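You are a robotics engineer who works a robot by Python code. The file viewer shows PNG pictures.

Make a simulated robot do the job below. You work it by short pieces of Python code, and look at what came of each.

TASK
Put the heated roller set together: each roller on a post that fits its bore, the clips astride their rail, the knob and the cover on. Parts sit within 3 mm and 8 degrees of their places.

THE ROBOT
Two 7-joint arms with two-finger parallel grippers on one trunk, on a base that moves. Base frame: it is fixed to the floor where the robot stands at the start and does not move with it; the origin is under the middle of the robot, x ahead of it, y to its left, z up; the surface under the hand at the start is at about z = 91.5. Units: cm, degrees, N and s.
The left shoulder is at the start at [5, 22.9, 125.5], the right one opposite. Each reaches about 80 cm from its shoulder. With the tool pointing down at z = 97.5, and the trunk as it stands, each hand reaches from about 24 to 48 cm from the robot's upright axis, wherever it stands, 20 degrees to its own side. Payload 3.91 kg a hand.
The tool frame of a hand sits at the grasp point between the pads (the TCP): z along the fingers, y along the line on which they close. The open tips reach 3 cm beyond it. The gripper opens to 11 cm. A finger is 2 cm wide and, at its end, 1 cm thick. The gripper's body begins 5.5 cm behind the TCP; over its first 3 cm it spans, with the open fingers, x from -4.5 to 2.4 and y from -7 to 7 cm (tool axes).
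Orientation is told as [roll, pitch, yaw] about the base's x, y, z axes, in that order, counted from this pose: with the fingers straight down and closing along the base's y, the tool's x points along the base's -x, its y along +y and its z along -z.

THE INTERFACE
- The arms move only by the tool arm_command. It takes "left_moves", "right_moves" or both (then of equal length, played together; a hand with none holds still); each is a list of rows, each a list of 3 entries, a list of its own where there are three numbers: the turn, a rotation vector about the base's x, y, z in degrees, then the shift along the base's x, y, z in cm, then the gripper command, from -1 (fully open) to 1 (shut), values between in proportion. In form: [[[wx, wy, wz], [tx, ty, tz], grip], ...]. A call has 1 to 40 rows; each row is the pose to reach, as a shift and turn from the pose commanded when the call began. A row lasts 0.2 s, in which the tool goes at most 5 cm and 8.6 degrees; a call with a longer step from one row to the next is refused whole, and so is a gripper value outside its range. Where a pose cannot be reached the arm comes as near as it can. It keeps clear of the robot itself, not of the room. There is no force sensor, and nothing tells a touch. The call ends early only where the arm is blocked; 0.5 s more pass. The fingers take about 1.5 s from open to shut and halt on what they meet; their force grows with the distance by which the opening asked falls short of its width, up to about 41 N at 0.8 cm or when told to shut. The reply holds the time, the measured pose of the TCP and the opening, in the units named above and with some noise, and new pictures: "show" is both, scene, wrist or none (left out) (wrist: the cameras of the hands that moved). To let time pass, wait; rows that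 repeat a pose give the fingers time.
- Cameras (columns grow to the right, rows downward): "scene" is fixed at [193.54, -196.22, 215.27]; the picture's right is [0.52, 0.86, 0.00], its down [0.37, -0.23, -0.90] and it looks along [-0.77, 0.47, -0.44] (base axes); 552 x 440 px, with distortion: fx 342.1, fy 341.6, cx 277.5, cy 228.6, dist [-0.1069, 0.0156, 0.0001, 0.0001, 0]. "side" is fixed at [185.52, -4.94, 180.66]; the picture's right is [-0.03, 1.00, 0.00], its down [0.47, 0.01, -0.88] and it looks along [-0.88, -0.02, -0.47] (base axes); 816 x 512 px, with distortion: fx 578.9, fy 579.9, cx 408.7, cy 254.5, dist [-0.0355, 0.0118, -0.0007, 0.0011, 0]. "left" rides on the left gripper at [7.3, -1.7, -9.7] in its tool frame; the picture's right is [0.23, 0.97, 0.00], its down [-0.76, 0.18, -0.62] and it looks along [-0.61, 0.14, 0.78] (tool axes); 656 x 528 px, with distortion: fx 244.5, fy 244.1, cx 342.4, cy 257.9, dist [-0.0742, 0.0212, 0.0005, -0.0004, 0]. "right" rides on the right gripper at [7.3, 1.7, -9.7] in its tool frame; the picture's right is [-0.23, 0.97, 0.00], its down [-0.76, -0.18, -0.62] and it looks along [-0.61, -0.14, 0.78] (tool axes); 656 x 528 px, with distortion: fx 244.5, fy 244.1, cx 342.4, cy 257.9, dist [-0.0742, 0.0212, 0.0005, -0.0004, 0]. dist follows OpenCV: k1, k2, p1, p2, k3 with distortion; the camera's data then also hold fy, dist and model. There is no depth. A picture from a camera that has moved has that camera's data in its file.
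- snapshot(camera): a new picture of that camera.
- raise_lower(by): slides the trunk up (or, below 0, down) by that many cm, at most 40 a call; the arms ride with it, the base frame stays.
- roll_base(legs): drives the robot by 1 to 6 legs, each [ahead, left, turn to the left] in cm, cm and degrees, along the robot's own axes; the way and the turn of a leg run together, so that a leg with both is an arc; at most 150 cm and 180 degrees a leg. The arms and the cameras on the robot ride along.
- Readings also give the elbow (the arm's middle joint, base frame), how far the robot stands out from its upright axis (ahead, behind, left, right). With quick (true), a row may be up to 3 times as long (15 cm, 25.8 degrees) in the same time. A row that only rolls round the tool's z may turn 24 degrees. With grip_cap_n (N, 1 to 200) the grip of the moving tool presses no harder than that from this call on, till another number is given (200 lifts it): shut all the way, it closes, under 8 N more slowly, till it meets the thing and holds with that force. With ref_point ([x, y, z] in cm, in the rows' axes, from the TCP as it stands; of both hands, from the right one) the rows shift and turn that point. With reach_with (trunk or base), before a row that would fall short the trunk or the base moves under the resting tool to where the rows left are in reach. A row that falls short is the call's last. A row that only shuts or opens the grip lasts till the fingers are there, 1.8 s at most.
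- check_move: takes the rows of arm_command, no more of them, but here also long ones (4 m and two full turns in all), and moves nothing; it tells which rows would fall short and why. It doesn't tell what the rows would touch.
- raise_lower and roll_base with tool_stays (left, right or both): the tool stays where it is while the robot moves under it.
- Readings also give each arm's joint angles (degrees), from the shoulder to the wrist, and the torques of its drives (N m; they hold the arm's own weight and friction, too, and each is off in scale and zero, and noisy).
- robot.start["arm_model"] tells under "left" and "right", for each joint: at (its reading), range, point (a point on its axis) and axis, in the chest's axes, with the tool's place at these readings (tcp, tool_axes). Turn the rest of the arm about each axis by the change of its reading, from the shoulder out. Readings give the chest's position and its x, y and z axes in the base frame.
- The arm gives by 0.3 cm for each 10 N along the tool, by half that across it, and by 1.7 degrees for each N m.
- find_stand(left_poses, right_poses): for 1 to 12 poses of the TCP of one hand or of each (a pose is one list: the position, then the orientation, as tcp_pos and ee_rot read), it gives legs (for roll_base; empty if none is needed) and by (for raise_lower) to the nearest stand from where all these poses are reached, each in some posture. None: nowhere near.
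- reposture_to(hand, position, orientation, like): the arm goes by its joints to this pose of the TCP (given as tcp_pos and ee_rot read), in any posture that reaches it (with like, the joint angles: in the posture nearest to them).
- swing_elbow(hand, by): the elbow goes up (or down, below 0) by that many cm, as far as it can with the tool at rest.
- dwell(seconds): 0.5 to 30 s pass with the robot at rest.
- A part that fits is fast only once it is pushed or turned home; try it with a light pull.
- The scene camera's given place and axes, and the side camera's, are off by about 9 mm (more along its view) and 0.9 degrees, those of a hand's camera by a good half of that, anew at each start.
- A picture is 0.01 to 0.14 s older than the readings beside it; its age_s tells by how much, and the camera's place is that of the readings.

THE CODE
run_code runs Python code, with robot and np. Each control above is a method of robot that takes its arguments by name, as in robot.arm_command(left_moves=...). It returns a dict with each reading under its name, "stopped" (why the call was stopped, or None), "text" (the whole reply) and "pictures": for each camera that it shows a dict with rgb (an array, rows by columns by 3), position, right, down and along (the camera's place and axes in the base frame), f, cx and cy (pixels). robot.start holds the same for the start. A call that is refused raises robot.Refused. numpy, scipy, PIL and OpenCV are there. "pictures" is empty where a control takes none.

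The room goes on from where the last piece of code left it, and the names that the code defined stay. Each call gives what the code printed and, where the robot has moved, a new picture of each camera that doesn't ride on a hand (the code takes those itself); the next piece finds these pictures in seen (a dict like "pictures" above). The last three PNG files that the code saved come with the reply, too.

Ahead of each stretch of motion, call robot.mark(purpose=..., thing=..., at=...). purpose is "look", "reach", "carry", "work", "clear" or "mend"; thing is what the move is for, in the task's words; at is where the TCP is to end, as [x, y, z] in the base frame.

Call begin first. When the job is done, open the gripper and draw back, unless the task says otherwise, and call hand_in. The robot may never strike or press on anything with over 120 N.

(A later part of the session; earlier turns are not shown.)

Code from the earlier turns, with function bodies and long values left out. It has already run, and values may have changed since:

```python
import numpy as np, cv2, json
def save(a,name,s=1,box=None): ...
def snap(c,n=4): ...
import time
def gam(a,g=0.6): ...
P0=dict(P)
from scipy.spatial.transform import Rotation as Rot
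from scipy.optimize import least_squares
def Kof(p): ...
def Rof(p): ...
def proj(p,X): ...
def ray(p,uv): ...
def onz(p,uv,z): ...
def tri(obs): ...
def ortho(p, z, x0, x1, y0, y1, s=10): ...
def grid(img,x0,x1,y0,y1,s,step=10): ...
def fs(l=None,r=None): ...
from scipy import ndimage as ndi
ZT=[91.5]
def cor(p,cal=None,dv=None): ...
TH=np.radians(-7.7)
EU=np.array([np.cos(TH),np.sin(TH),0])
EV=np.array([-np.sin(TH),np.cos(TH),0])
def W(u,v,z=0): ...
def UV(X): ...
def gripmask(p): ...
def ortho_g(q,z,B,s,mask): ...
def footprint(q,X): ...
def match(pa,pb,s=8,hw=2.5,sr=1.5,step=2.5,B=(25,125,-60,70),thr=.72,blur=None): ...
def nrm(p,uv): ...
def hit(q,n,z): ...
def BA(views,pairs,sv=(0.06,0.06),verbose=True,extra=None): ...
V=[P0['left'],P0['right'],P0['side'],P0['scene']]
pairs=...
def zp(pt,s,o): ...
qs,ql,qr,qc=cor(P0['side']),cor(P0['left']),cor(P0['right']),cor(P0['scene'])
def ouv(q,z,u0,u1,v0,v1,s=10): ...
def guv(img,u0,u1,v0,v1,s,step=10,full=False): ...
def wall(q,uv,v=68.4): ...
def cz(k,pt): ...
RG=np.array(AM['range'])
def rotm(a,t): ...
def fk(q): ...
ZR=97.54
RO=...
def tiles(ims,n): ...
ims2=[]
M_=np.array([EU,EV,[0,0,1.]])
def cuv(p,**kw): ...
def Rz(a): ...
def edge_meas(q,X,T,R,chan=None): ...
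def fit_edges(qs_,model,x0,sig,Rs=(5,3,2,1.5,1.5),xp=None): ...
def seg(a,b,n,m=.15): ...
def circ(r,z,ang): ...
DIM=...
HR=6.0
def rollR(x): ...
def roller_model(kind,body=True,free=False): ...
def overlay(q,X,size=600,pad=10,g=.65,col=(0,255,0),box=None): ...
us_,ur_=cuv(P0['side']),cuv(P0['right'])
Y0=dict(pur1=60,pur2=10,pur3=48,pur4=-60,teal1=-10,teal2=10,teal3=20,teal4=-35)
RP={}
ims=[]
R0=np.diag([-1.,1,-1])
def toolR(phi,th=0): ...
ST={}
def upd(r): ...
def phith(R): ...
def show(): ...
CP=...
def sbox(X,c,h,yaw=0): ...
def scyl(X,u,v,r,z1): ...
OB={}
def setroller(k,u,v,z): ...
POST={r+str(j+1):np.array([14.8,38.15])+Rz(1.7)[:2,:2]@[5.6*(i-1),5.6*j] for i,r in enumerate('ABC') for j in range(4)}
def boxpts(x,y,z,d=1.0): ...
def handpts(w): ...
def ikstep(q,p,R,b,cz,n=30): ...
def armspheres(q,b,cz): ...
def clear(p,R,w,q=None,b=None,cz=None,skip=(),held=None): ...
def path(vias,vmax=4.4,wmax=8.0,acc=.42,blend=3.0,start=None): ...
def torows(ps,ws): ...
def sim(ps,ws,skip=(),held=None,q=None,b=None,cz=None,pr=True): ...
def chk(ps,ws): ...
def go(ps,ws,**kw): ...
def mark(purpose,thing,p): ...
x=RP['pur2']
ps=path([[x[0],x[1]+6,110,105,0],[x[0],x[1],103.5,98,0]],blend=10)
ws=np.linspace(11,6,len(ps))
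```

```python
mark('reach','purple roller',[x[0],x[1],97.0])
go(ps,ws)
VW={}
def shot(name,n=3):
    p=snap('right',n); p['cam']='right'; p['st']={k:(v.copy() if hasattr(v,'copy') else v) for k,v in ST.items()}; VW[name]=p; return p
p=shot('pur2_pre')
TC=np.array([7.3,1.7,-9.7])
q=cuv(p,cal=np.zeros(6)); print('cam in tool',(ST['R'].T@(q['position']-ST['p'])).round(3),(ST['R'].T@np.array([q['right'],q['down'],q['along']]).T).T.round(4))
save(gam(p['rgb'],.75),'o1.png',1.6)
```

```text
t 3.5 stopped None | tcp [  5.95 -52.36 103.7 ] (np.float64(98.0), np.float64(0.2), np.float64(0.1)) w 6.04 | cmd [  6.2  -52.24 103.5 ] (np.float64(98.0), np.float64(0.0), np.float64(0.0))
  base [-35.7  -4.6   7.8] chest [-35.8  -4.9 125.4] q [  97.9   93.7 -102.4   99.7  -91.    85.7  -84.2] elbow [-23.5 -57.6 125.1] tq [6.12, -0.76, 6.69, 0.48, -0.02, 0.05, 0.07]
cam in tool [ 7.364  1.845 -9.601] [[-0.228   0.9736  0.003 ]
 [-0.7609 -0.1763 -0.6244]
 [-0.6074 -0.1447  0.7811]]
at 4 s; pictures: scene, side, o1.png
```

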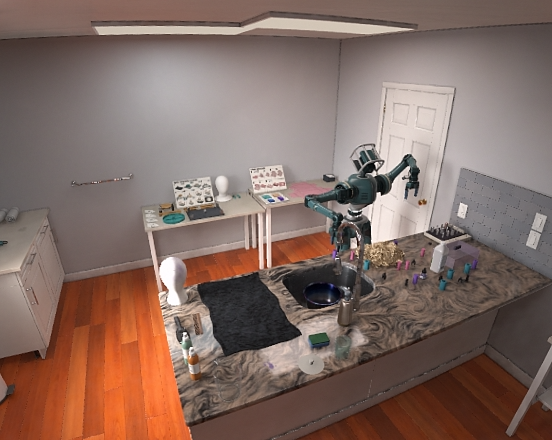

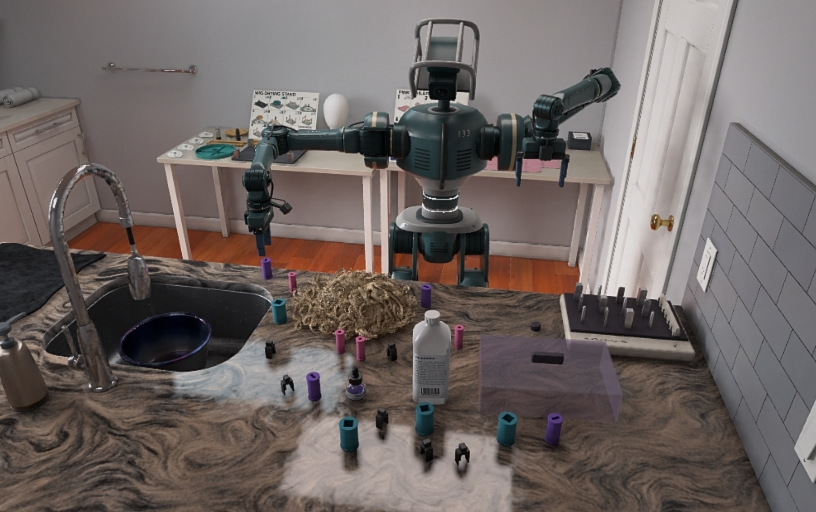

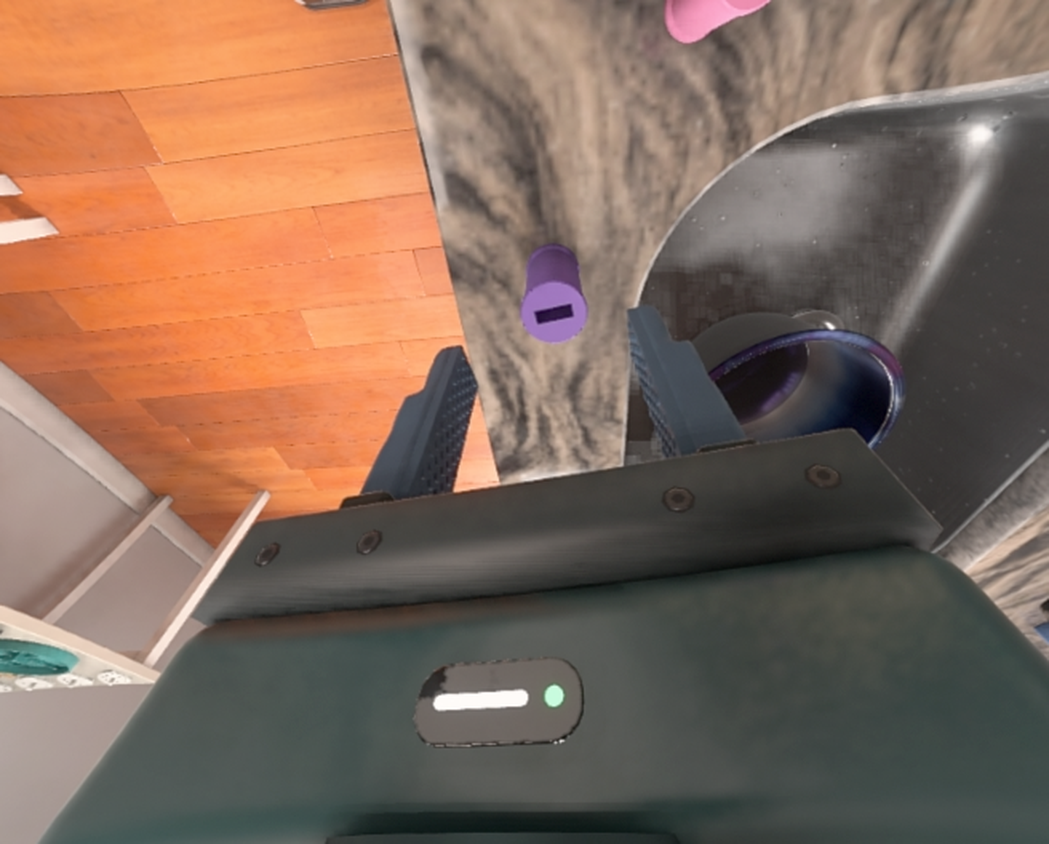

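```python
def match2(pa,pb,**kw):
    c=UV(pa['position']); c=pa['position']; R=30
    return match(pa,pb,B=(max(25,c[0]-R),c[0]+R,c[1]-R,min(70,c[1]+R)),**kw)
V.append(p); i=len(V)-1
for sr in(1.0,.6):
    new=[(i,j,match2(p,V[j],sr=sr,hw=1.8,step=1.5,blur=1.6,thr=.65)) for j in(1,2)]
    BA(V,pairs+new,sv=(.08,.08))
pairs+=new
print(p['dv'].round(3))
q=cuv(p); m=roller_model('pur',True,True); D=DIM['pur']
y,sd,e=fit_edges(q,m,np.r_[RP['pur2'],D['r'],D['rb'],D['a'],D['b'],6],[.5,.5,.01,10,.01,.01,.2,.2,.2,.2,.3],Rs=(8,5,3,2,1.5)); print(y.round(3),sd.round(3),e)
save(overlay(q,m(y,q,y)[0],700),'o1.png')
```

```text
z 91.522 +- 0.208
left [ 0.36   0.062  0.38  -0.098  0.225  0.325] +- [0.23  0.206 0.211 0.186 0.234 0.156]
right [-0.081  0.171 -0.087 -0.153  0.108 -0.091] +- [0.143 0.174 0.17  0.199 0.16  0.133]
scene [ 0.355 -0.089 -0.188  0.058  0.099 -0.089] +- [0.556 0.53  0.607 0.141 0.126 0.142]
side [-0.551 -0.315  0.466  0.062 -0.109 -0.501] +- [0.447 0.352 0.442 0.105 0.144 0.08 ]
[(0, 1, 52, np.float64(0.1)), (0, 2, 50, np.float64(0.15)), (1, 2, 69, np.float64(0.16)), (2, 3, 60, np.float64(0.16)), (4, 1, 7, np.float64(0.15)), (4, 2, 12, np.float64(0.26))]
z 91.528 +- 0.208
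left [ 0.352  0.06   0.381 -0.102  0.226  0.325] +- [0.23  0.206 0.211 0.185 0.234 0.156]
right [-0.088  0.162 -0.08  -0.156  0.115 -0.088] +- [0.143 0.173 0.17  0.199 0.159 0.133]
scene [ 0.345 -0.096 -0.185  0.058  0.101 -0.089] +- [0.555 0.53  0.607 0.141 0.126 0.142]
side [-0.536 -0.328  0.465  0.06  -0.116 -0.497] +- [0.445 0.352 0.439 0.105 0.143 0.079]
[(0, 1, 52, np.float64(0.1)), (0, 2, 50, np.float64(0.14)), (1, 2, 69, np.float64(0.16)), (2, 3, 60, np.float64(0.16)), (4, 1, 9, np.float64(0.28)), (4, 2, 14, np.float64(0.33))]
[ 0.001 -0.011  0.005 -0.005 -0.    -0.001]
[  6.241 -52.135  97.52    8.238   0.     -0.      1.42    1.373   1.646   0.616   6.045] [0.007 0.008 0.01  1.122 0.01  0.01  0.009 0.012 0.026 0.016 0.092] (102, 0.11)
at 4 s; pictures: o1.png
```

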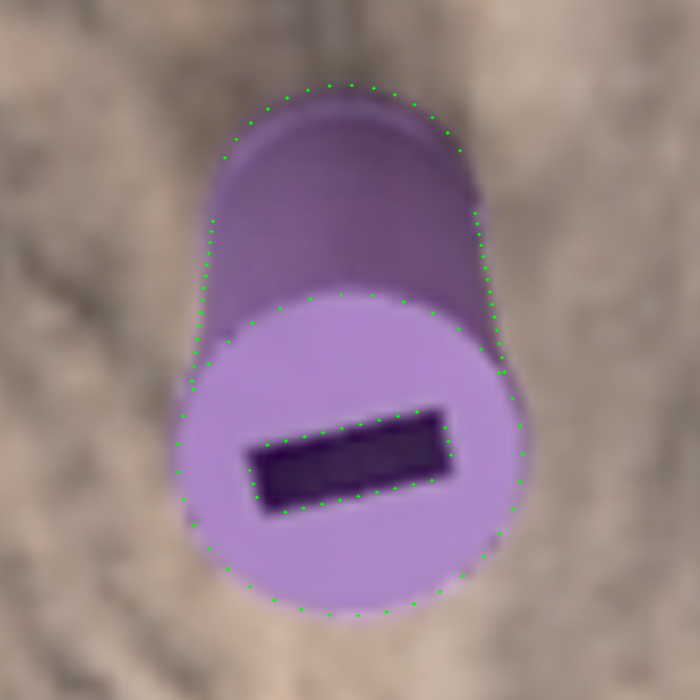

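```python
DIM['pur'].update(r=1.44,rb=1.37,a=1.65,b=.61)
RC=np.array([[-0.2280,0.9737,0.],[-0.7618,-0.1784,-0.6228],[-0.6064,-0.1420,0.7824]]); U_,_,Vt_=np.linalg.svd(RC); RC=U_@Vt_
TC=np.array([7.3,1.71,-9.72])
def toolpose(p,refined=True):
    q=cuv(p,cal=np.zeros(6),dv=None if refined else np.zeros(6)); R=Rof(q).T@RC; return q['position']-R@TC,R
def rebase(p,rot=False):
    t,R=toolpose(p); print('rebase',(t-ST['cp']).round(3),Rot.from_matrix(R@ST['cR'].T).as_rotvec(degrees=True).round(2)); ST['cp']=t.copy()
    if rot: ST['cR']=R.copy()
def hold(n=1): return np.tile(np.r_[ST['cp'],ST['ph'],ST['th']],(n,1))
rebase(p)
RP['pur2'][:4]=y[:4]; x=RP['pur2']
ps=path([[x[0],x[1],97.2,98.2,0]],vmax=2.5); ws=np.linspace(5.6,4.4,len(ps)); sim(ps,ws,skip=('pur2',))
ps=np.vstack([ps,ps[-1]]); ws=np.r_[ws,0]
go(ps,ws,grip_cap_n=25)
p=shot('pur2_grip'); print(toolpose(p)[0].round(3),phith(toolpose(p)[1]))
q=cuv(p); m=roller_model('pur')
y,sd,e=fit_edges(q,m,RP['pur2'],[.5,.5,.3,10,3,3],Rs=(8,5,3,2,1.5)); print(y.round(3),sd.round(3),e)
save(overlay(q,m(y,q,y)[0],700,35),'o1.png')
```

```text
rebase [-0.155 -0.067  0.102] [ 0.1   0.11 -0.  ]
sim n 5 err 0.01 q [  92.   91. -109.   97.  -92.   73.  -84.] elbow [-22. -57. 125.] [(2.7, 'table', 4), (8.0, 'pink4', 4), (12.3, 'wig', 4), (16.9, 'teal1', 4), (29.1, 'faucet', 4)]
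t 5.7 stopped None | tcp [  6.35 -52.16  97.2 ] (np.float64(98.1), np.float64(-0.0), np.float64(0.1)) w 2.92 | cmd [  6.24 -52.14  97.2 ] (np.float64(98.2), np.float64(0.0), np.float64(0.0))
  base [-35.7  -4.6   7.8] chest [-35.8  -4.9 125.4] q [  90.5   90.8 -107.3   97.2  -92.2   73.3  -83.6] elbow [-21.8 -57.4 124.6] tq [5.92, 0.42, 6.6, 0.14, 0.12, 0.04, 0.01]
[  6.345 -52.231  97.118] (np.float64(98.11), np.float64(0.01), np.float64(0.04))
[  6.3   -52.307  97.306   8.163   0.157   0.108] [0.007 0.025 0.035 1.057 0.197 0.165] (102, 0.17)
at 6 s; pictures: scene, side, o1.png
```

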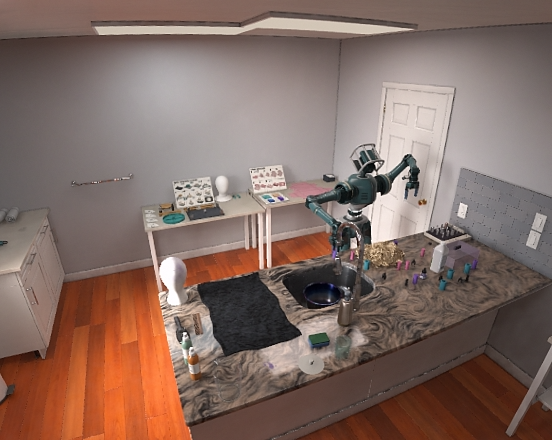

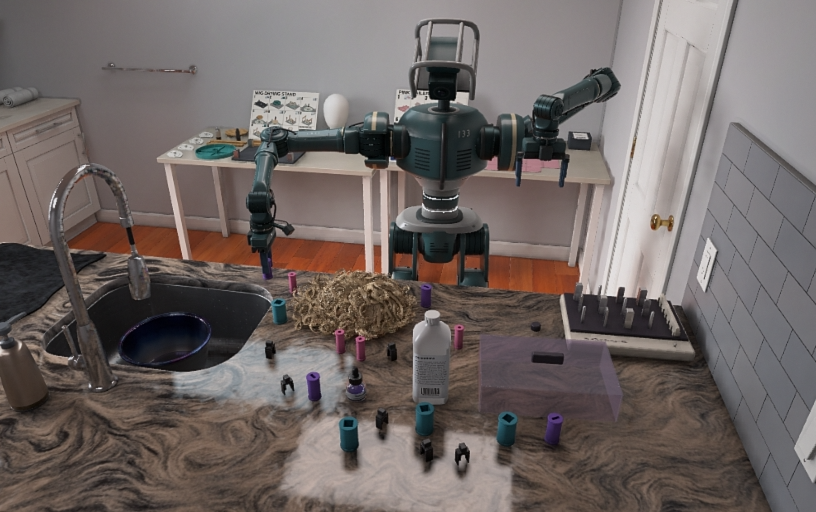

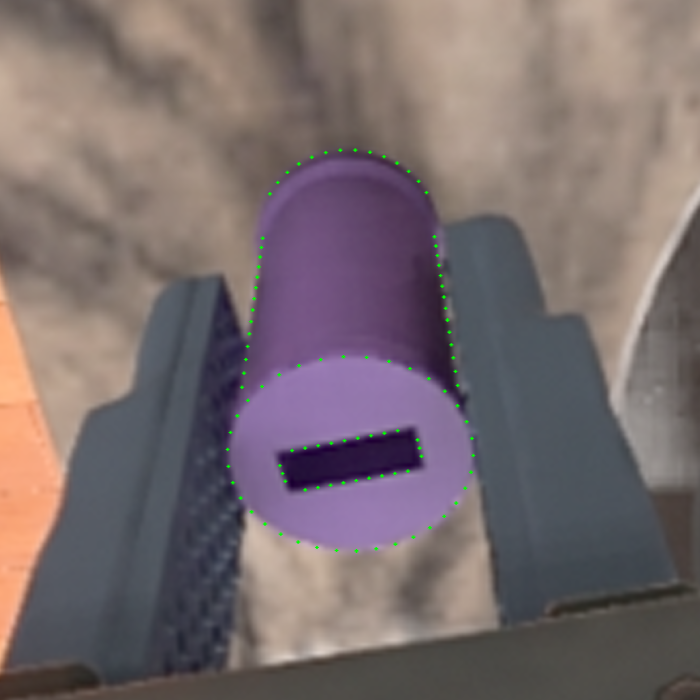

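```python
del OB['pur2']
def heldpts(kind,top=.3):
    a=np.linspace(0,2*np.pi,10,endpoint=False); r=DIM[kind]['r']
    return np.vstack([np.c_[r*np.cos(a),r*np.sin(a),np.full(10,z)] for z in np.linspace(-top,6-top,5)])
mark('carry','purple roller',[14.8,38.15,101])
ps=path([[x[0],x[1],106,98.2,0],[4,-36,113,60,0]],blend=5); sim(ps,0*ps[:,0]+2.9,held=heldpts('pur'))
go(ps,0)
def roll(legs,**kw):
    b0=ST['b'].copy(); p0=ST['cp'].copy(); pm=ST['p'].copy(); Rm=ST['R'].copy()
    r=robot.roll_base(legs=[[float(round(a,2)) for a in l] for l in legs],**kw); upd(r)
    d=Rot.from_matrix(ST['R']@Rm.T).as_rotvec(degrees=True)[2]
    ST['cp']=ST['p'].copy(); ST['ph']=ST['ph']+d; ST['cR']=toolR(ST['ph'],ST['th']); show()
    if r['stopped']: print(r['text'])
roll([[13.35,14.93,64.2]])
print(ST['r']['stands out'],ST['r']['text'][:300])
```

```text
sim n 9 err 0.0 q [104.  83. -92. 121. -82.  99. -14.] elbow [-18. -56. 127.] [(1.6, 'table', 0), (8.1, 'pink4', 4), (9.8, 'wig', 8), (17.4, 'teal1', 0), (29.1, 'faucet', 0)]
t 8.0 stopped None | tcp [  4.04 -35.95 113.  ] (np.float64(60.0), np.float64(0.1), np.float64(0.3)) w 2.92 | cmd [  4. -36. 113.] (np.float64(60.0), np.float64(0.0), np.float64(0.0))
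  base [-35.7  -4.6   7.8] chest [-35.8  -4.9 125.4] q [ 99.5  82.2 -86.9 120.8 -82.5  99.9 -12.9] elbow [-17.7 -56.3 126.7] tq [7.05, -1.21, 6.46, -0.38, 0.08, 0.09, 0.03]
t 11.4 stopped None | tcp [ 10.69  35.68 112.98] (np.float64(123.5), np.float64(0.1), np.float64(0.1)) w 2.92 | cmd [ 10.69  35.68 112.98] (np.float64(123.5), np.float64(0.0), np.float64(0.0))
  base [-34.8  13.8  71.2] chest [-34.8  14.  125.5] q [ 99.4  82.4 -86.9 120.9 -82.6  99.8 -13.1] elbow [ 19.2   7.4 126.4] tq [7.38, -0.93, 5.92, -0.03, 0.05, 0.05, 0.06]
[43.6, 29.5, 54.2, 59.6] t: 11.4
left_tcp_pos: [-6.58, 59.06, 124.37]
left_ee_rot: [0.0, 0.0, 63.6]
left_grip_width: 10.99
left_joint angles: [-8.0, 127.9, 31.1, 123.2, -48.1, 84.5, -135.5]
left_joint torques: [5.84, 6.36, 3.99, -3.66, 0.0, 0.04, -0.06]
left_elbow: [-34.4, 47.82, 145.02]
right_tcp_pos: [51.37, 33.93, 112.98
at 11 s; pictures: scene, side
```

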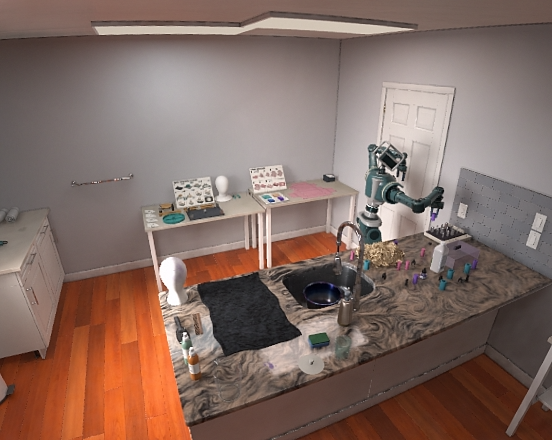

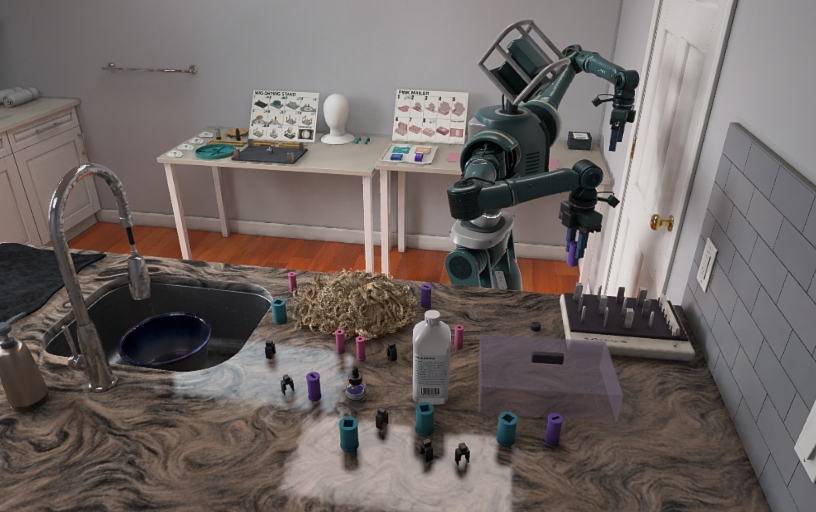

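```python
p=shot('base1',4); rebase(p)
save(gam(p['f32'],.7),'o1.png',2.4,(90,0,656,330))
pl=snap('left',2); pl['cam']='left'; save(gam(pl['rgb'],.7),'o2.png',1.5,(0,0,656,330))
```

```text
rebase [ 0.171 -0.01  -0.021] [ 0.14 -0.12  0.14]
at 11 s; pictures: o1.png, o2.png
```

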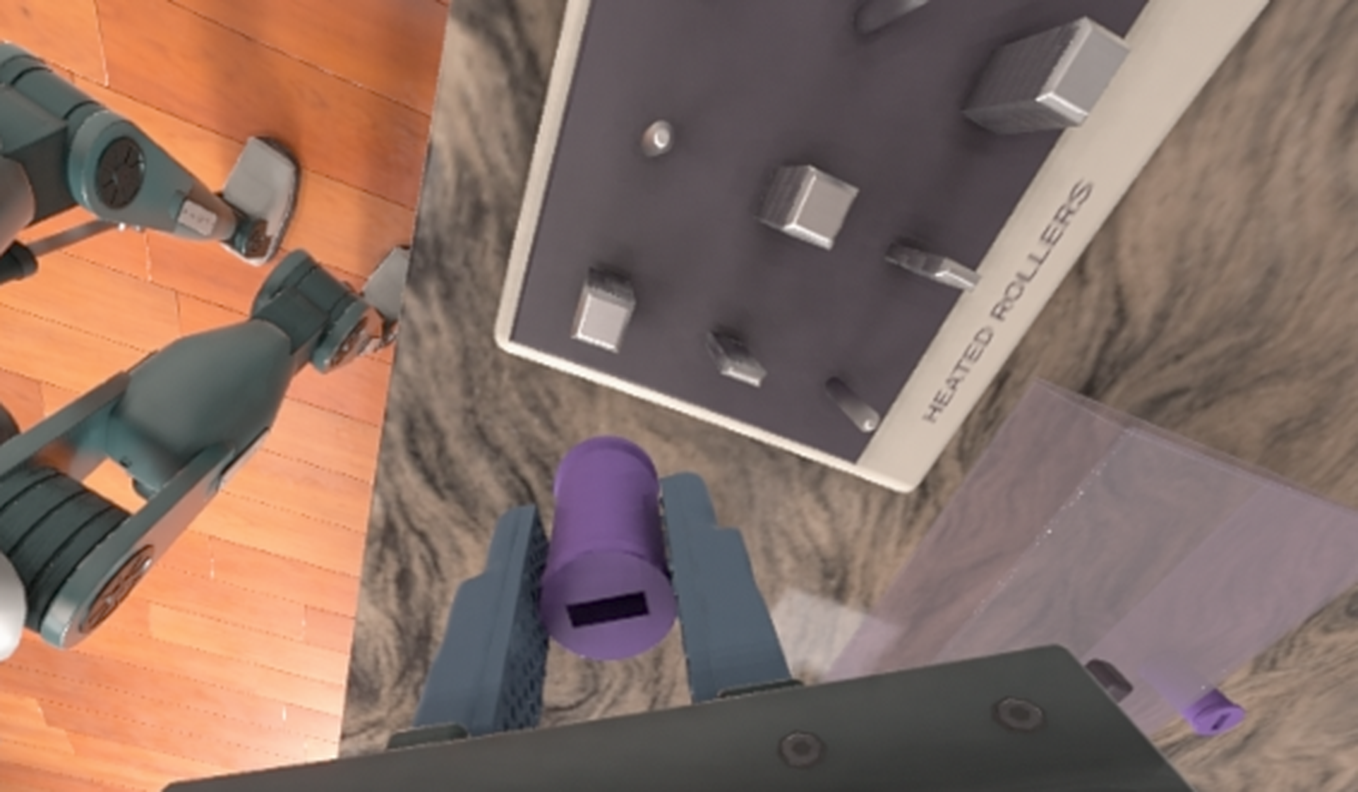

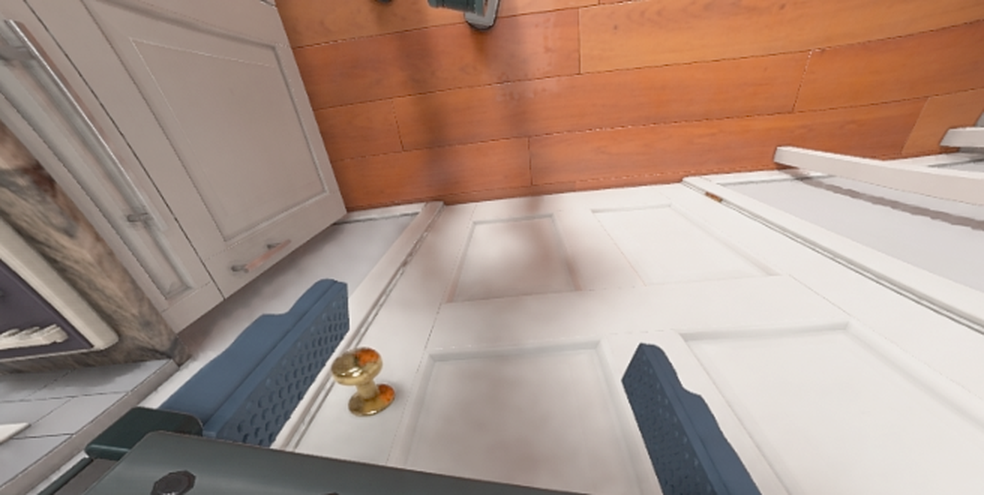

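```python
def gripmask(p):
    m=np.ones(p['rgb'].shape[:2],np.uint8)
    if p['cam'] in('left','right'):
        if p['cam']=='right': poly=[(0,440),(110,395),(150,320),(532,264),(560,280),(600,330),(656,380),(656,528),(0,528)]
        else: poly=[(0,330),(85,265),(540,330),(570,420),(656,480),(656,528),(0,528)]
        cv2.fillPoly(m,[np.array(poly)],0)
    a=cv2.GaussianBlur(p['rgb'],(0,0),1).astype(int); bad=(a[...,2]>a[...,0]+4)|(a[...,2]>a[...,1]+8)
    if p['cam']in('left','right'): m[ndi.binary_dilation(bad,iterations=2)]=0
    return m
def addview(p,refs,srs=(.8,.5),**kw):
    global pairs
    if not any(v is p for v in V): V.append(p)
    i=[k for k,v in enumerate(V) if v is p][0]; pairs=[t for t in pairs if t[0]!=i]
    for sr in srs:
        new=[]
        for j in refs:
            close=V[j]['position'][2]<128
            new.append((i,j,match2(p,V[j],sr=sr,**(dict(s=12,hw=1.3,step=1.3,blur=1.3,thr=.7) if close else dict(hw=1.8,step=1.6,blur=1.6,thr=.65)))))
        BA(V,pairs+new,sv=(.08,.08),verbose=(sr==srs[-1]))
    pairs+=new; print('dv',p['dv'].round(3))
addview(VW['pur2_grip'],[4,1]); addview(VW['base1'],[0,1,2])
q=cuv(VW['base1']); B=(4,26,33,54)
save(guv(gam(ouv(q,100.6,*B,s=45),.6),*B,45,1),'o1.png')
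```

```text
z 91.521 +- 0.207
left [ 0.351  0.049  0.37  -0.108  0.222  0.326] +- [0.228 0.205 0.211 0.184 0.233 0.155]
right [-0.092  0.153 -0.104 -0.178  0.1   -0.088] +- [0.137 0.167 0.167 0.193 0.157 0.132]
scene [ 0.334 -0.075 -0.22   0.061  0.1   -0.088] +- [0.555 0.528 0.605 0.141 0.126 0.141]
side [-0.547 -0.305  0.436  0.068 -0.117 -0.497] +- [0.445 0.351 0.434 0.104 0.143 0.078]
[(0, 1, 52, np.float64(0.1)), (0, 2, 50, np.float64(0.14)), (1, 2, 69, np.float64(0.15)), (2, 3, 60, np.float64(0.16)), (4, 1, 9, np.float64(0.27)), (4, 2, 14, np.float64(0.32)), (5, 4, 11, np.float64(0.62)), (5, 1, 4, np.float64(0.83))]
dv [ 0.002  0.036  0.016  0.007  0.    -0.01 ]
z 91.46 +- 0.194
left [ 0.395  0.201  0.478 -0.151  0.14   0.423] +- [0.192 0.181 0.189 0.155 0.201 0.125]
right [-0.018  0.27  -0.108 -0.275 -0.06  -0.011] +- [0.115 0.15  0.163 0.151 0.097 0.094]
scene [ 0.025  0.066 -0.475  0.086  0.187 -0.026] +- [0.509 0.509 0.567 0.14  0.114 0.123]
side [-0.636 -0.083 -0.014  0.108 -0.09  -0.412] +- [0.376 0.295 0.293 0.084 0.125 0.047]
[(0, 1, 52, np.float64(0.12)), (0, 2, 50, np.float64(0.11)), (1, 2, 69, np.float64(0.16)), (2, 3, 60, np.float64(0.21)), (4, 1, 9, np.float64(0.27)), (4, 2, 14, np.float64(0.33)), (5, 4, 11, np.float64(0.49)), (5, 1, 4, np.float64(0.85)), (6, 0, 35, np.float64(0.18)), (6, 1, 25, np.float64(0.11)), (6, 2, 38, np.float64(0.15))]
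dv [-0.038 -0.035  0.041 -0.035  0.024 -0.002]
at 11 s; pictures: o1.png
```

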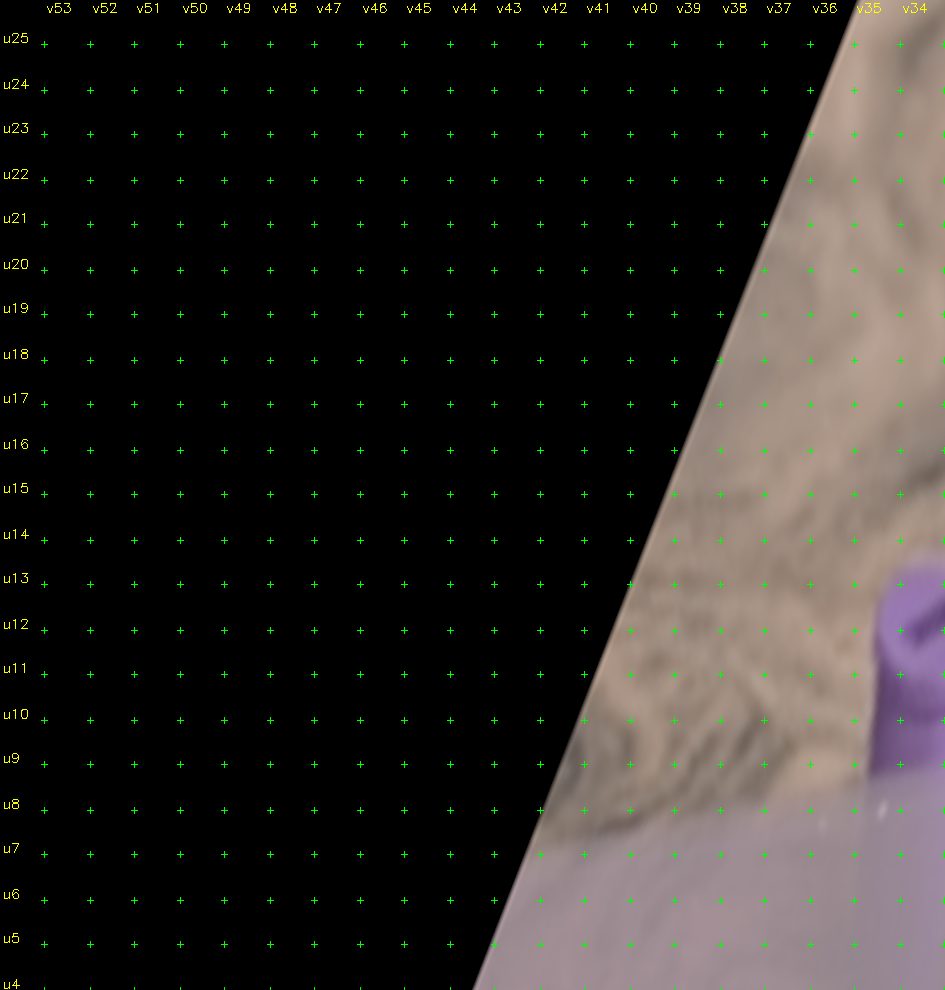

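```python
def ouv(q,z,u0,u1,v0,v1,s=10):
    us=u1-(np.arange(int((u1-u0)*s))+.5)/s; vs=v1-(np.arange(int((v1-v0)*s))+.5)/s
    U,Vv=np.meshgrid(us,vs,indexing='ij'); Wd=np.c_[U.ravel(),Vv.ravel(),np.full(U.size,z)]
    uv=proj(q,Wd).astype(np.float32); Yc=(Wd-q['position'])@Rof(q).T
    uv[(Yc[:,2]<=0)|(np.hypot(Yc[:,0],Yc[:,1])>2.2*Yc[:,2])]=-1
    uv=uv.reshape(U.shape+(2,))
    return cv2.remap(q.get('f32',q['rgb']).astype(np.float32),uv[...,0],uv[...,1],cv2.INTER_CUBIC).clip(0,255).astype(np.uint8)
def guv(img,u0,u1,v0,v1,s,step=10):
    img=img.copy()
    us=np.arange(np.ceil(u0/step)*step,u1,step); vs=np.arange(np.ceil(v0/step)*step,v1,step)
    for x in us: cv2.putText(img,'%g'%x,(2,int(round((u1-x)*s-.5))+4),0,.4,(255,255,0),1)
    for y in vs: cv2.putText(img,'%g'%y,(int(round((v1-y)*s-.5))-8,12),0,.4,(255,255,0),1)
    for x in us:
        for y in vs: cv2.drawMarker(img,(int(round((v1-y)*s-.5)),int(round((u1-x)*s-.5))),(0,255,0),cv2.MARKER_CROSS,3,1)
    return img
B=(6,24,35,53)
save(guv(gam(ouv(q,100.5,*B,s=55),.6),*B,55,1),'o1.png')
```

```text
at 11 s; pictures: o1.png
```

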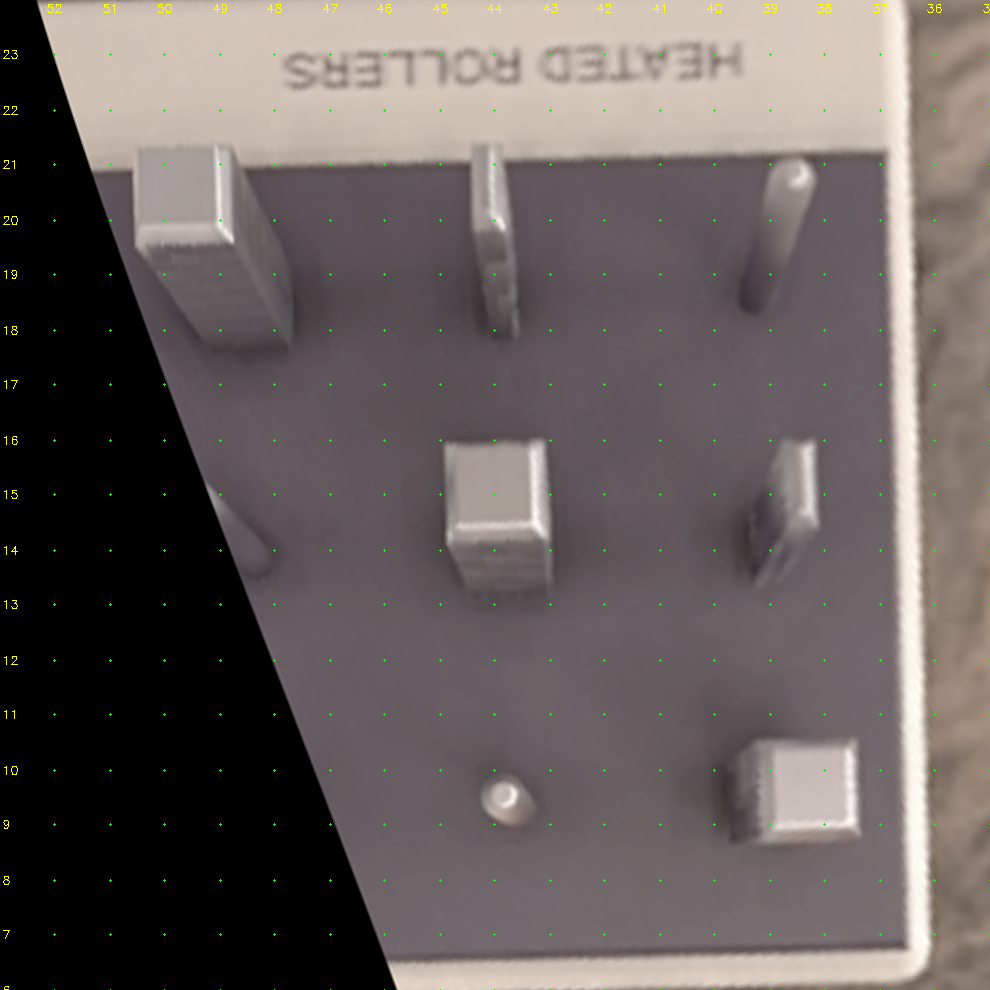

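```python
from scipy.spatial import ConvexHull
PK=dict(A1='s',A2='r',A3='v',A4='s',B1='u',B2='s',B3='r',B4='v',C1='r',C2='u',C3='s',C4='r')
# base params: 0 u,1 v (post B1),2 yaw,3 zplate,4 ztop,5 pitch u,6 pitch v,7 a0,8 a1,9 b0,10 b1,11 hs,12 fl,13 fw,14 rr,15 ch,16 chz,17 lip
BX=np.array([15.1,38.4,1.7,95.2,100.5,5.6,5.6,-8.8,8.8,-3.2,25.1,.87,.8,.27,.34,.17,.2,.5])
def postxy(k,x=None):
    x=BX if x is None else x; return np.array([x[5]*('ABC'.index(k[0])-1),x[6]*(int(k[1])-1)])
def postpos(k,x=None):
    x=BX if x is None else x; return x[:2]+Rz(x[2])[:2,:2]@postxy(k,x)
def rect(a,b): return np.array([[a,b],[-a,b],[-a,-b],[a,-b]])
ANG=np.linspace(0,2*np.pi,16,endpoint=False); UNIT=np.c_[np.cos(ANG),np.sin(ANG)]
def rings(L): return np.stack([np.c_[o,np.full(len(o),z)] for o,z in L])
def postverts(k,x):
    t=PK[k]; c=x[15]
    if t=='r': o,i=UNIT*x[14],UNIT*max(x[14]-c*.8,.05)
    else:
        a,b={'s':(x[11],x[11]),'u':(x[12],x[13]),'v':(x[13],x[12])}[t]; cc=c if t=='s' else c*.7; o,i=rect(a,b),rect(a-cc,b-cc)
    p0=postxy(k,x); return rings([(o+p0,x[3]),(o+p0,x[4]-x[16]),(i+p0,x[4])])
def sil_edges(Vr,cam,crease=False,bottom=False):
    nr,n,_=Vr.shape; cen=Vr.reshape(-1,3).mean(0); F=np.zeros((nr+1,n),bool)
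    for r in range(nr-1):
        for j in range(n):
            a,b,c=Vr[r,j],Vr[r,(j+1)%n],Vr[r+1,j]; N=np.cross(b-a,c-a); N*=np.sign(N@(a-cen)); F[r+1,j]=N@(cam-a)>0
    F[nr]=True; E=[]
    for r in range(nr):
        for j in range(n):
            f1,f2=F[r,j],F[r+1,j]
            if (f1!=f2 or (crease and f1 and f2)) and (r>0 or bottom): E.append((r*n+j,r*n+(j+1)%n))
            if r<nr-1:
                f1,f2=F[r+1,j-1],F[r+1,j]
                if f1!=f2 or (crease and f1 and f2 and n<=4): E.append((r*n+j,(r+1)*n+j))
    return E
def occluded(X,cam,hulls,marg=.06):
    occ=np.zeros(len(X),bool); D=cam-X
    for eq in hulls:
        num=X@eq[:,:3].T+eq[:,3]-marg; den=D@eq[:,:3].T
        with np.errstate(all='ignore'): t=-num/den
        t0=np.where(den<0,t,0).max(1).clip(0); t1=np.where(den>0,t,1).min(1).clip(None,1); occ|=t0<t1
    return occ
def hull(Vv): return np.unique(ConvexHull(Vv.reshape(-1,3)).equations.round(6),axis=0)
def toW(Vv,x): return Vv@Rz(x[2]).T+[x[0],x[1],0]
def plateverts(x):
    o=np.array([[x[8],x[10]],[x[7],x[10]],[x[7],x[9]],[x[8],x[9]]]); return rings([(o,x[3]-x[17]),(o,x[3])])
def base_parts(x,names): return [postverts(k,x) if k!='plate' else plateverts(x) for k in names]
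def sample_edges(q,Vw,E,sp=2.0):
    I=[]
    for a,b in E:
        uv=proj(q,Vw[[a,b]]); Lp=np.linalg.norm(uv[1]-uv[0]); Lc=np.linalg.norm(Vw[a]-Vw[b])
        n=int(min(Lp/sp,60)) if Lp>3 else (1 if Lp>.7 else 0)
        for t in (np.arange(n)+.5)/max(n,1): I.append((a,b,t))
    return np.array(I).reshape(-1,3)
def make_base_model(free=lambda q:list(PK),extra_hulls=lambda q:[]):
    cache={}
    def model(x,q,xv):
        key=(id(q),xv.tobytes())
        if key not in cache:
            names=free(q)+['plate']; parts=[toW(v,xv) for v in base_parts(xv,names)]; H=[hull(v) for v in parts[:-1]]; ex=extra_hulls(q)
            ex=ex+[hull(toW(boxpts((-9,8.3),(22,23.6),(95,99),9),xv))]
            I=[];w=[];off=0
            for i,Vr in enumerate(parts):
                Vw=Vr.reshape(-1,3); pl=names[i]=='plate'
                J=sample_edges(q,Vw,[e for e in sil_edges(Vr,q['position'],bottom=pl) if not pl or abs(e[0]-e[1])!=4],4 if pl else 2)
                if len(J):
                    X=Vw[J[:,0].astype(int)]*(1-J[:,2:])+Vw[J[:,1].astype(int)]*J[:,2:]
                    ok=~occluded(X,q['position'],H[:i]+H[i+1:]+ex,.15)&(((X-q['position'])@q['along'])>3)
                    if not pl: ok&=X[:,2]>xv[3]+1.5
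                    I.append(J[ok]+[off,off,0]); w.append(np.full(ok.sum(),.7 if pl else 1.))
                off+=len(Vw)
            cache[key]=(names,np.vstack(I),np.concatenate(w))
        names,I,w=cache[key]; Vw=toW(np.vstack([v.reshape(-1,3) for v in base_parts(x,names)]),x)
        A,Bv=Vw[I[:,0].astype(int)],Vw[I[:,1].astype(int)]; T=Bv-A
        return A+T*I[:,2:],T/np.linalg.norm(T,axis=1)[:,None],w
    return model
def withmask(q):
    m=np.ones(q['rgb'].shape[:2],np.uint8)
    if q['cam'] in('left','right'):
        poly=[(0,440),(110,395),(150,320),(532,264),(560,280),(600,330),(656,380),(656,528),(0,528)] if q['cam']=='right' else [(0,330),(85,265),(540,330),(570,420),(656,480),(656,528),(0,528)]
        cv2.fillPoly(m,[np.array(poly)],0)
        a=cv2.GaussianBlur(q['rgb'],(0,0),1).astype(int); bad=(a[...,2]>a[...,0]+11)
        m[ndi.binary_dilation(bad,iterations=3)]=0
    q['mask']=m; return q
vs=[withmask(cuv(v)) for v in(VW['base1'],P0['left'],P0['right'],P0['side'])]
bm=make_base_model()
SB=np.array([.5,.5,2,.5,.5,.1,.1,.5,.5,.5,.5,.1,.1,.1,.1,.05,.05,.2])
t0=time.time(); y,sd,e=fit_edges(vs,bm,BX,SB,Rs=(3,2,1.5,1.2)); print(y.round(3),sd.round(3),e,time.time()-t0)
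save(overlay(vs[0],bm(y,vs[0],y)[0],1000,box=(440,100,160))[150:900],'o1.png'); save(np.hstack([overlay(v,bm(y,v,y)[0],640,4) for v in(vs[1],vs[3])]),'o2.png')
```

```text
[ 15.234  38.429   1.455  95.471 100.606   5.585   5.575  -8.938   8.887  -3.078  25.357   0.901   0.793   0.278   0.4     0.153   0.257   0.67 ] [0.006 0.006 0.036 0.058 0.029 0.006 0.005 0.013 0.037 0.019 0.129 0.003 0.012 0.006 0.006 0.022 0.031 0.08 ] (894, 0.13) 2.942572593688965
at 11 s; pictures: o1.png, o2.png
```

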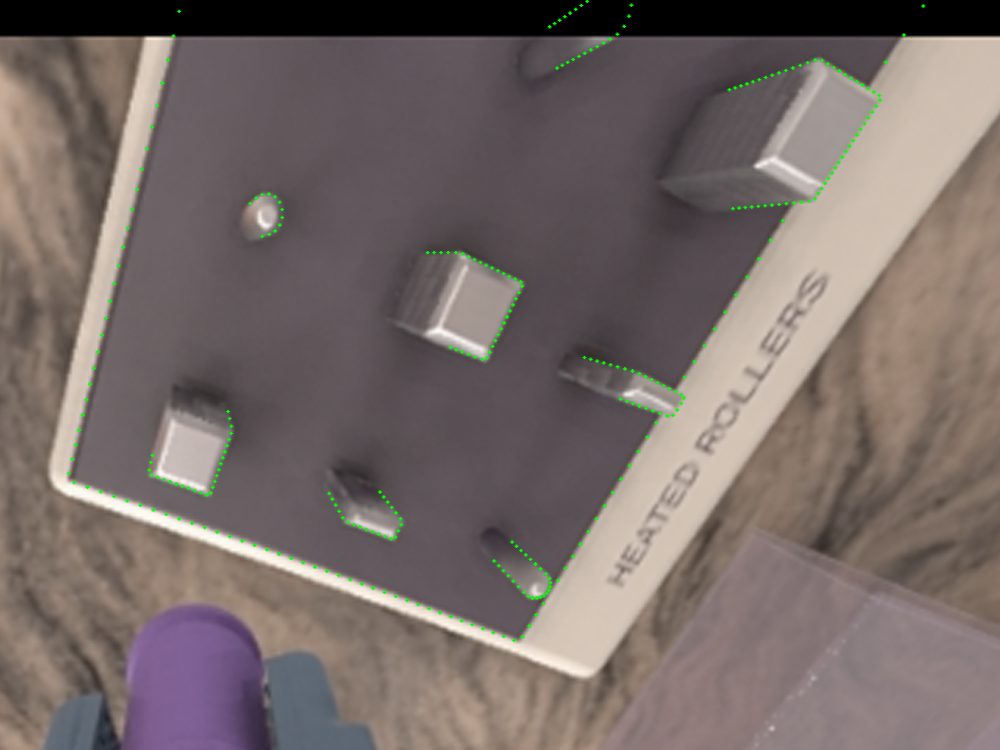

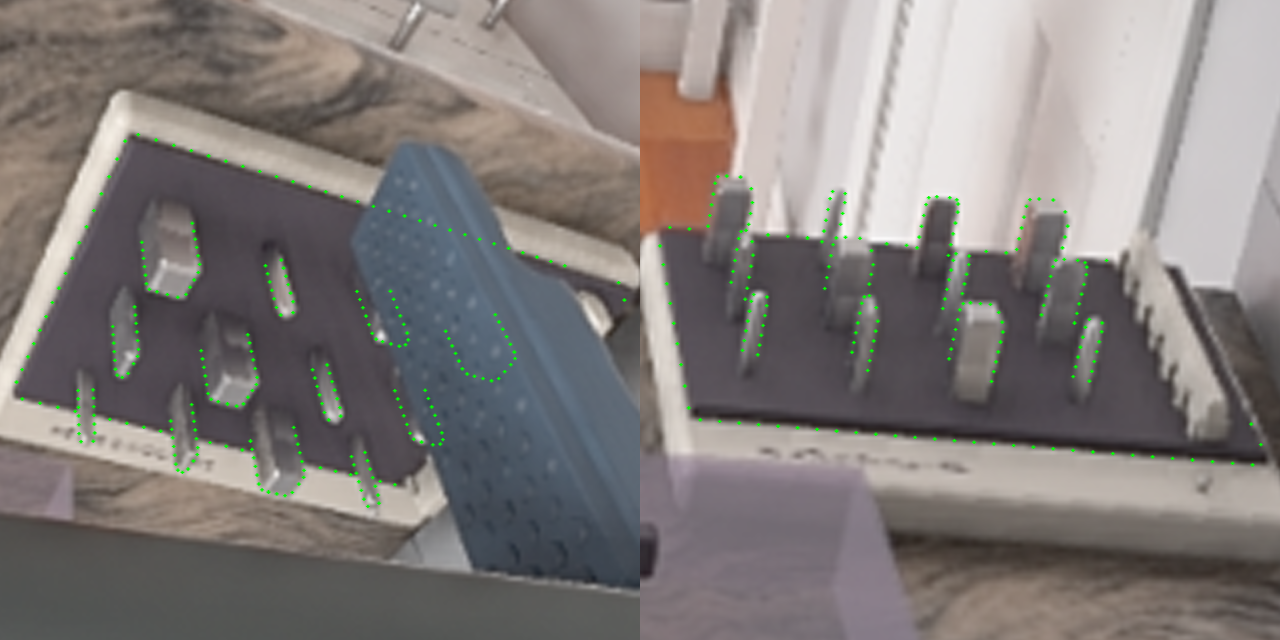

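```python
BX=y.copy()
for k in PK: c=postpos(k); OB[k]=lambda X,c=c:scyl(X,c[0],c[1],1.0,100.7)
def inhand(p,x):
    t,R=toolpose(p); return R.T@(x[:3]-t),R.T@rollR(x)
def outhand(p,h):
    t,R=toolpose(p); Rr=R@h[1]; z=Rr[:,2]; rv=np.cross([0,0,1],z); rv=np.degrees(rv/(np.linalg.norm(rv)+1e-12)*np.arccos(np.clip(z[2],-1,1)))
    Ry=Rot.from_rotvec(np.radians(rv)).as_matrix().T@Rr
    return np.r_[t+R@h[0],np.degrees(np.arctan2(Ry[1,0],Ry[0,0])),rv[:2]]
mf=roller_model('pur',True,True); D=DIM['pur']
for nm in('pur2_pre','pur2_grip'):
    q=cuv(VW[nm]); x0=np.r_[RP['pur2'],D['r'],D['rb'],D['a'],D['b'],6]; x0[2]=ZT[0]+6
    y,sd,e=fit_edges(q,mf,x0,[.5,.5,.01,10,.5,.5,.2,.2,.2,.2,.3],Rs=(8,5,3,2,1.5)); print(nm,y.round(3),e,inhand(VW[nm],y)[0].round(3))
HH=inhand(VW['pur2_grip'],y)
q=cuv(VW['base1']); x0=np.r_[outhand(VW['base1'],HH),y[6:]]
y2,sd,e=fit_edges(q,mf,x0,[.5,.5,.01,10,3,3,.2,.2,.2,.2,.3]); print((y2-x0).round(3),e)
def target(h,c,z,yaw,ph,th):
    """tool pose that puts the held part's top centre at c,z with its heading at yaw (mod sym), for tool tilt th"""
    R=toolR(ph,th); Rr=R@h[1]; return np.r_[np.r_[c,z]-R@h[0],ph,th]
mark('carry','purple roller',np.r_[postpos('B1'),101.1])
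tg=target(HH,postpos('B1'),100.6+6+1.5,0,91.5,0); print(tg)
ps=path([tg]); sim(ps,2.9,held=heldpts('pur')); go(ps,0)
p=shot('pur2_over',4); rebase(p)
save(gam(p['f32'],.7),'o1.png',2.2,(130,0,600,320))
```

```text
pur2_pre [  6.267 -52.334  97.46    8.124   0.023  -0.004   1.434   1.384   1.66    0.623   6.028] (102, 0.12) [-0.034  0.213  6.125]
pur2_grip [  6.333 -52.317  97.46    7.922  -0.169   0.22    1.421   1.37    1.658   0.622   5.692] (102, 0.1) [-0.123 -0.036 -0.338]
[ 0.001  0.005  0.     0.015  1.112  0.439  0.006 -0.005 -0.001  0.011  0.024] (94, 0.11)
[ 15.266446    38.55253181 107.76233047  91.5          0.        ]
sim n 6 err 0.01 q [ 94.  79. -92. 110. -89.  91.  10.] elbow [ 19.   9. 126.] [(1.4, 'B1', 5), (3.3, 'B2', 5), (3.4, 'A1', 4), (3.5, 'C1', 5), (5.5, 'C2', 5)]
t 13.1 stopped None | tcp [ 15.14  38.56 107.73] (np.float64(91.6), np.float64(-0.1), np.float64(0.3)) w 2.92 | cmd [ 15.27  38.55 107.76] (np.float64(91.5), np.float64(0.0), np.float64(0.0))
  base [-34.8  13.8  71.2] chest [-34.8  14.  125.5] q [ 92.2  79.7 -90.  110.4 -89.1  92.   10.5] elbow [ 19.6   8.6 126.1] tq [8.75, 0.28, 6.74, 0.91, -0.07, 0.1, 0.02]
rebase [-0.108 -0.005 -0.073] [-0.05 -0.29  0.06]
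at 13 s; pictures: scene, side, o1.png
```

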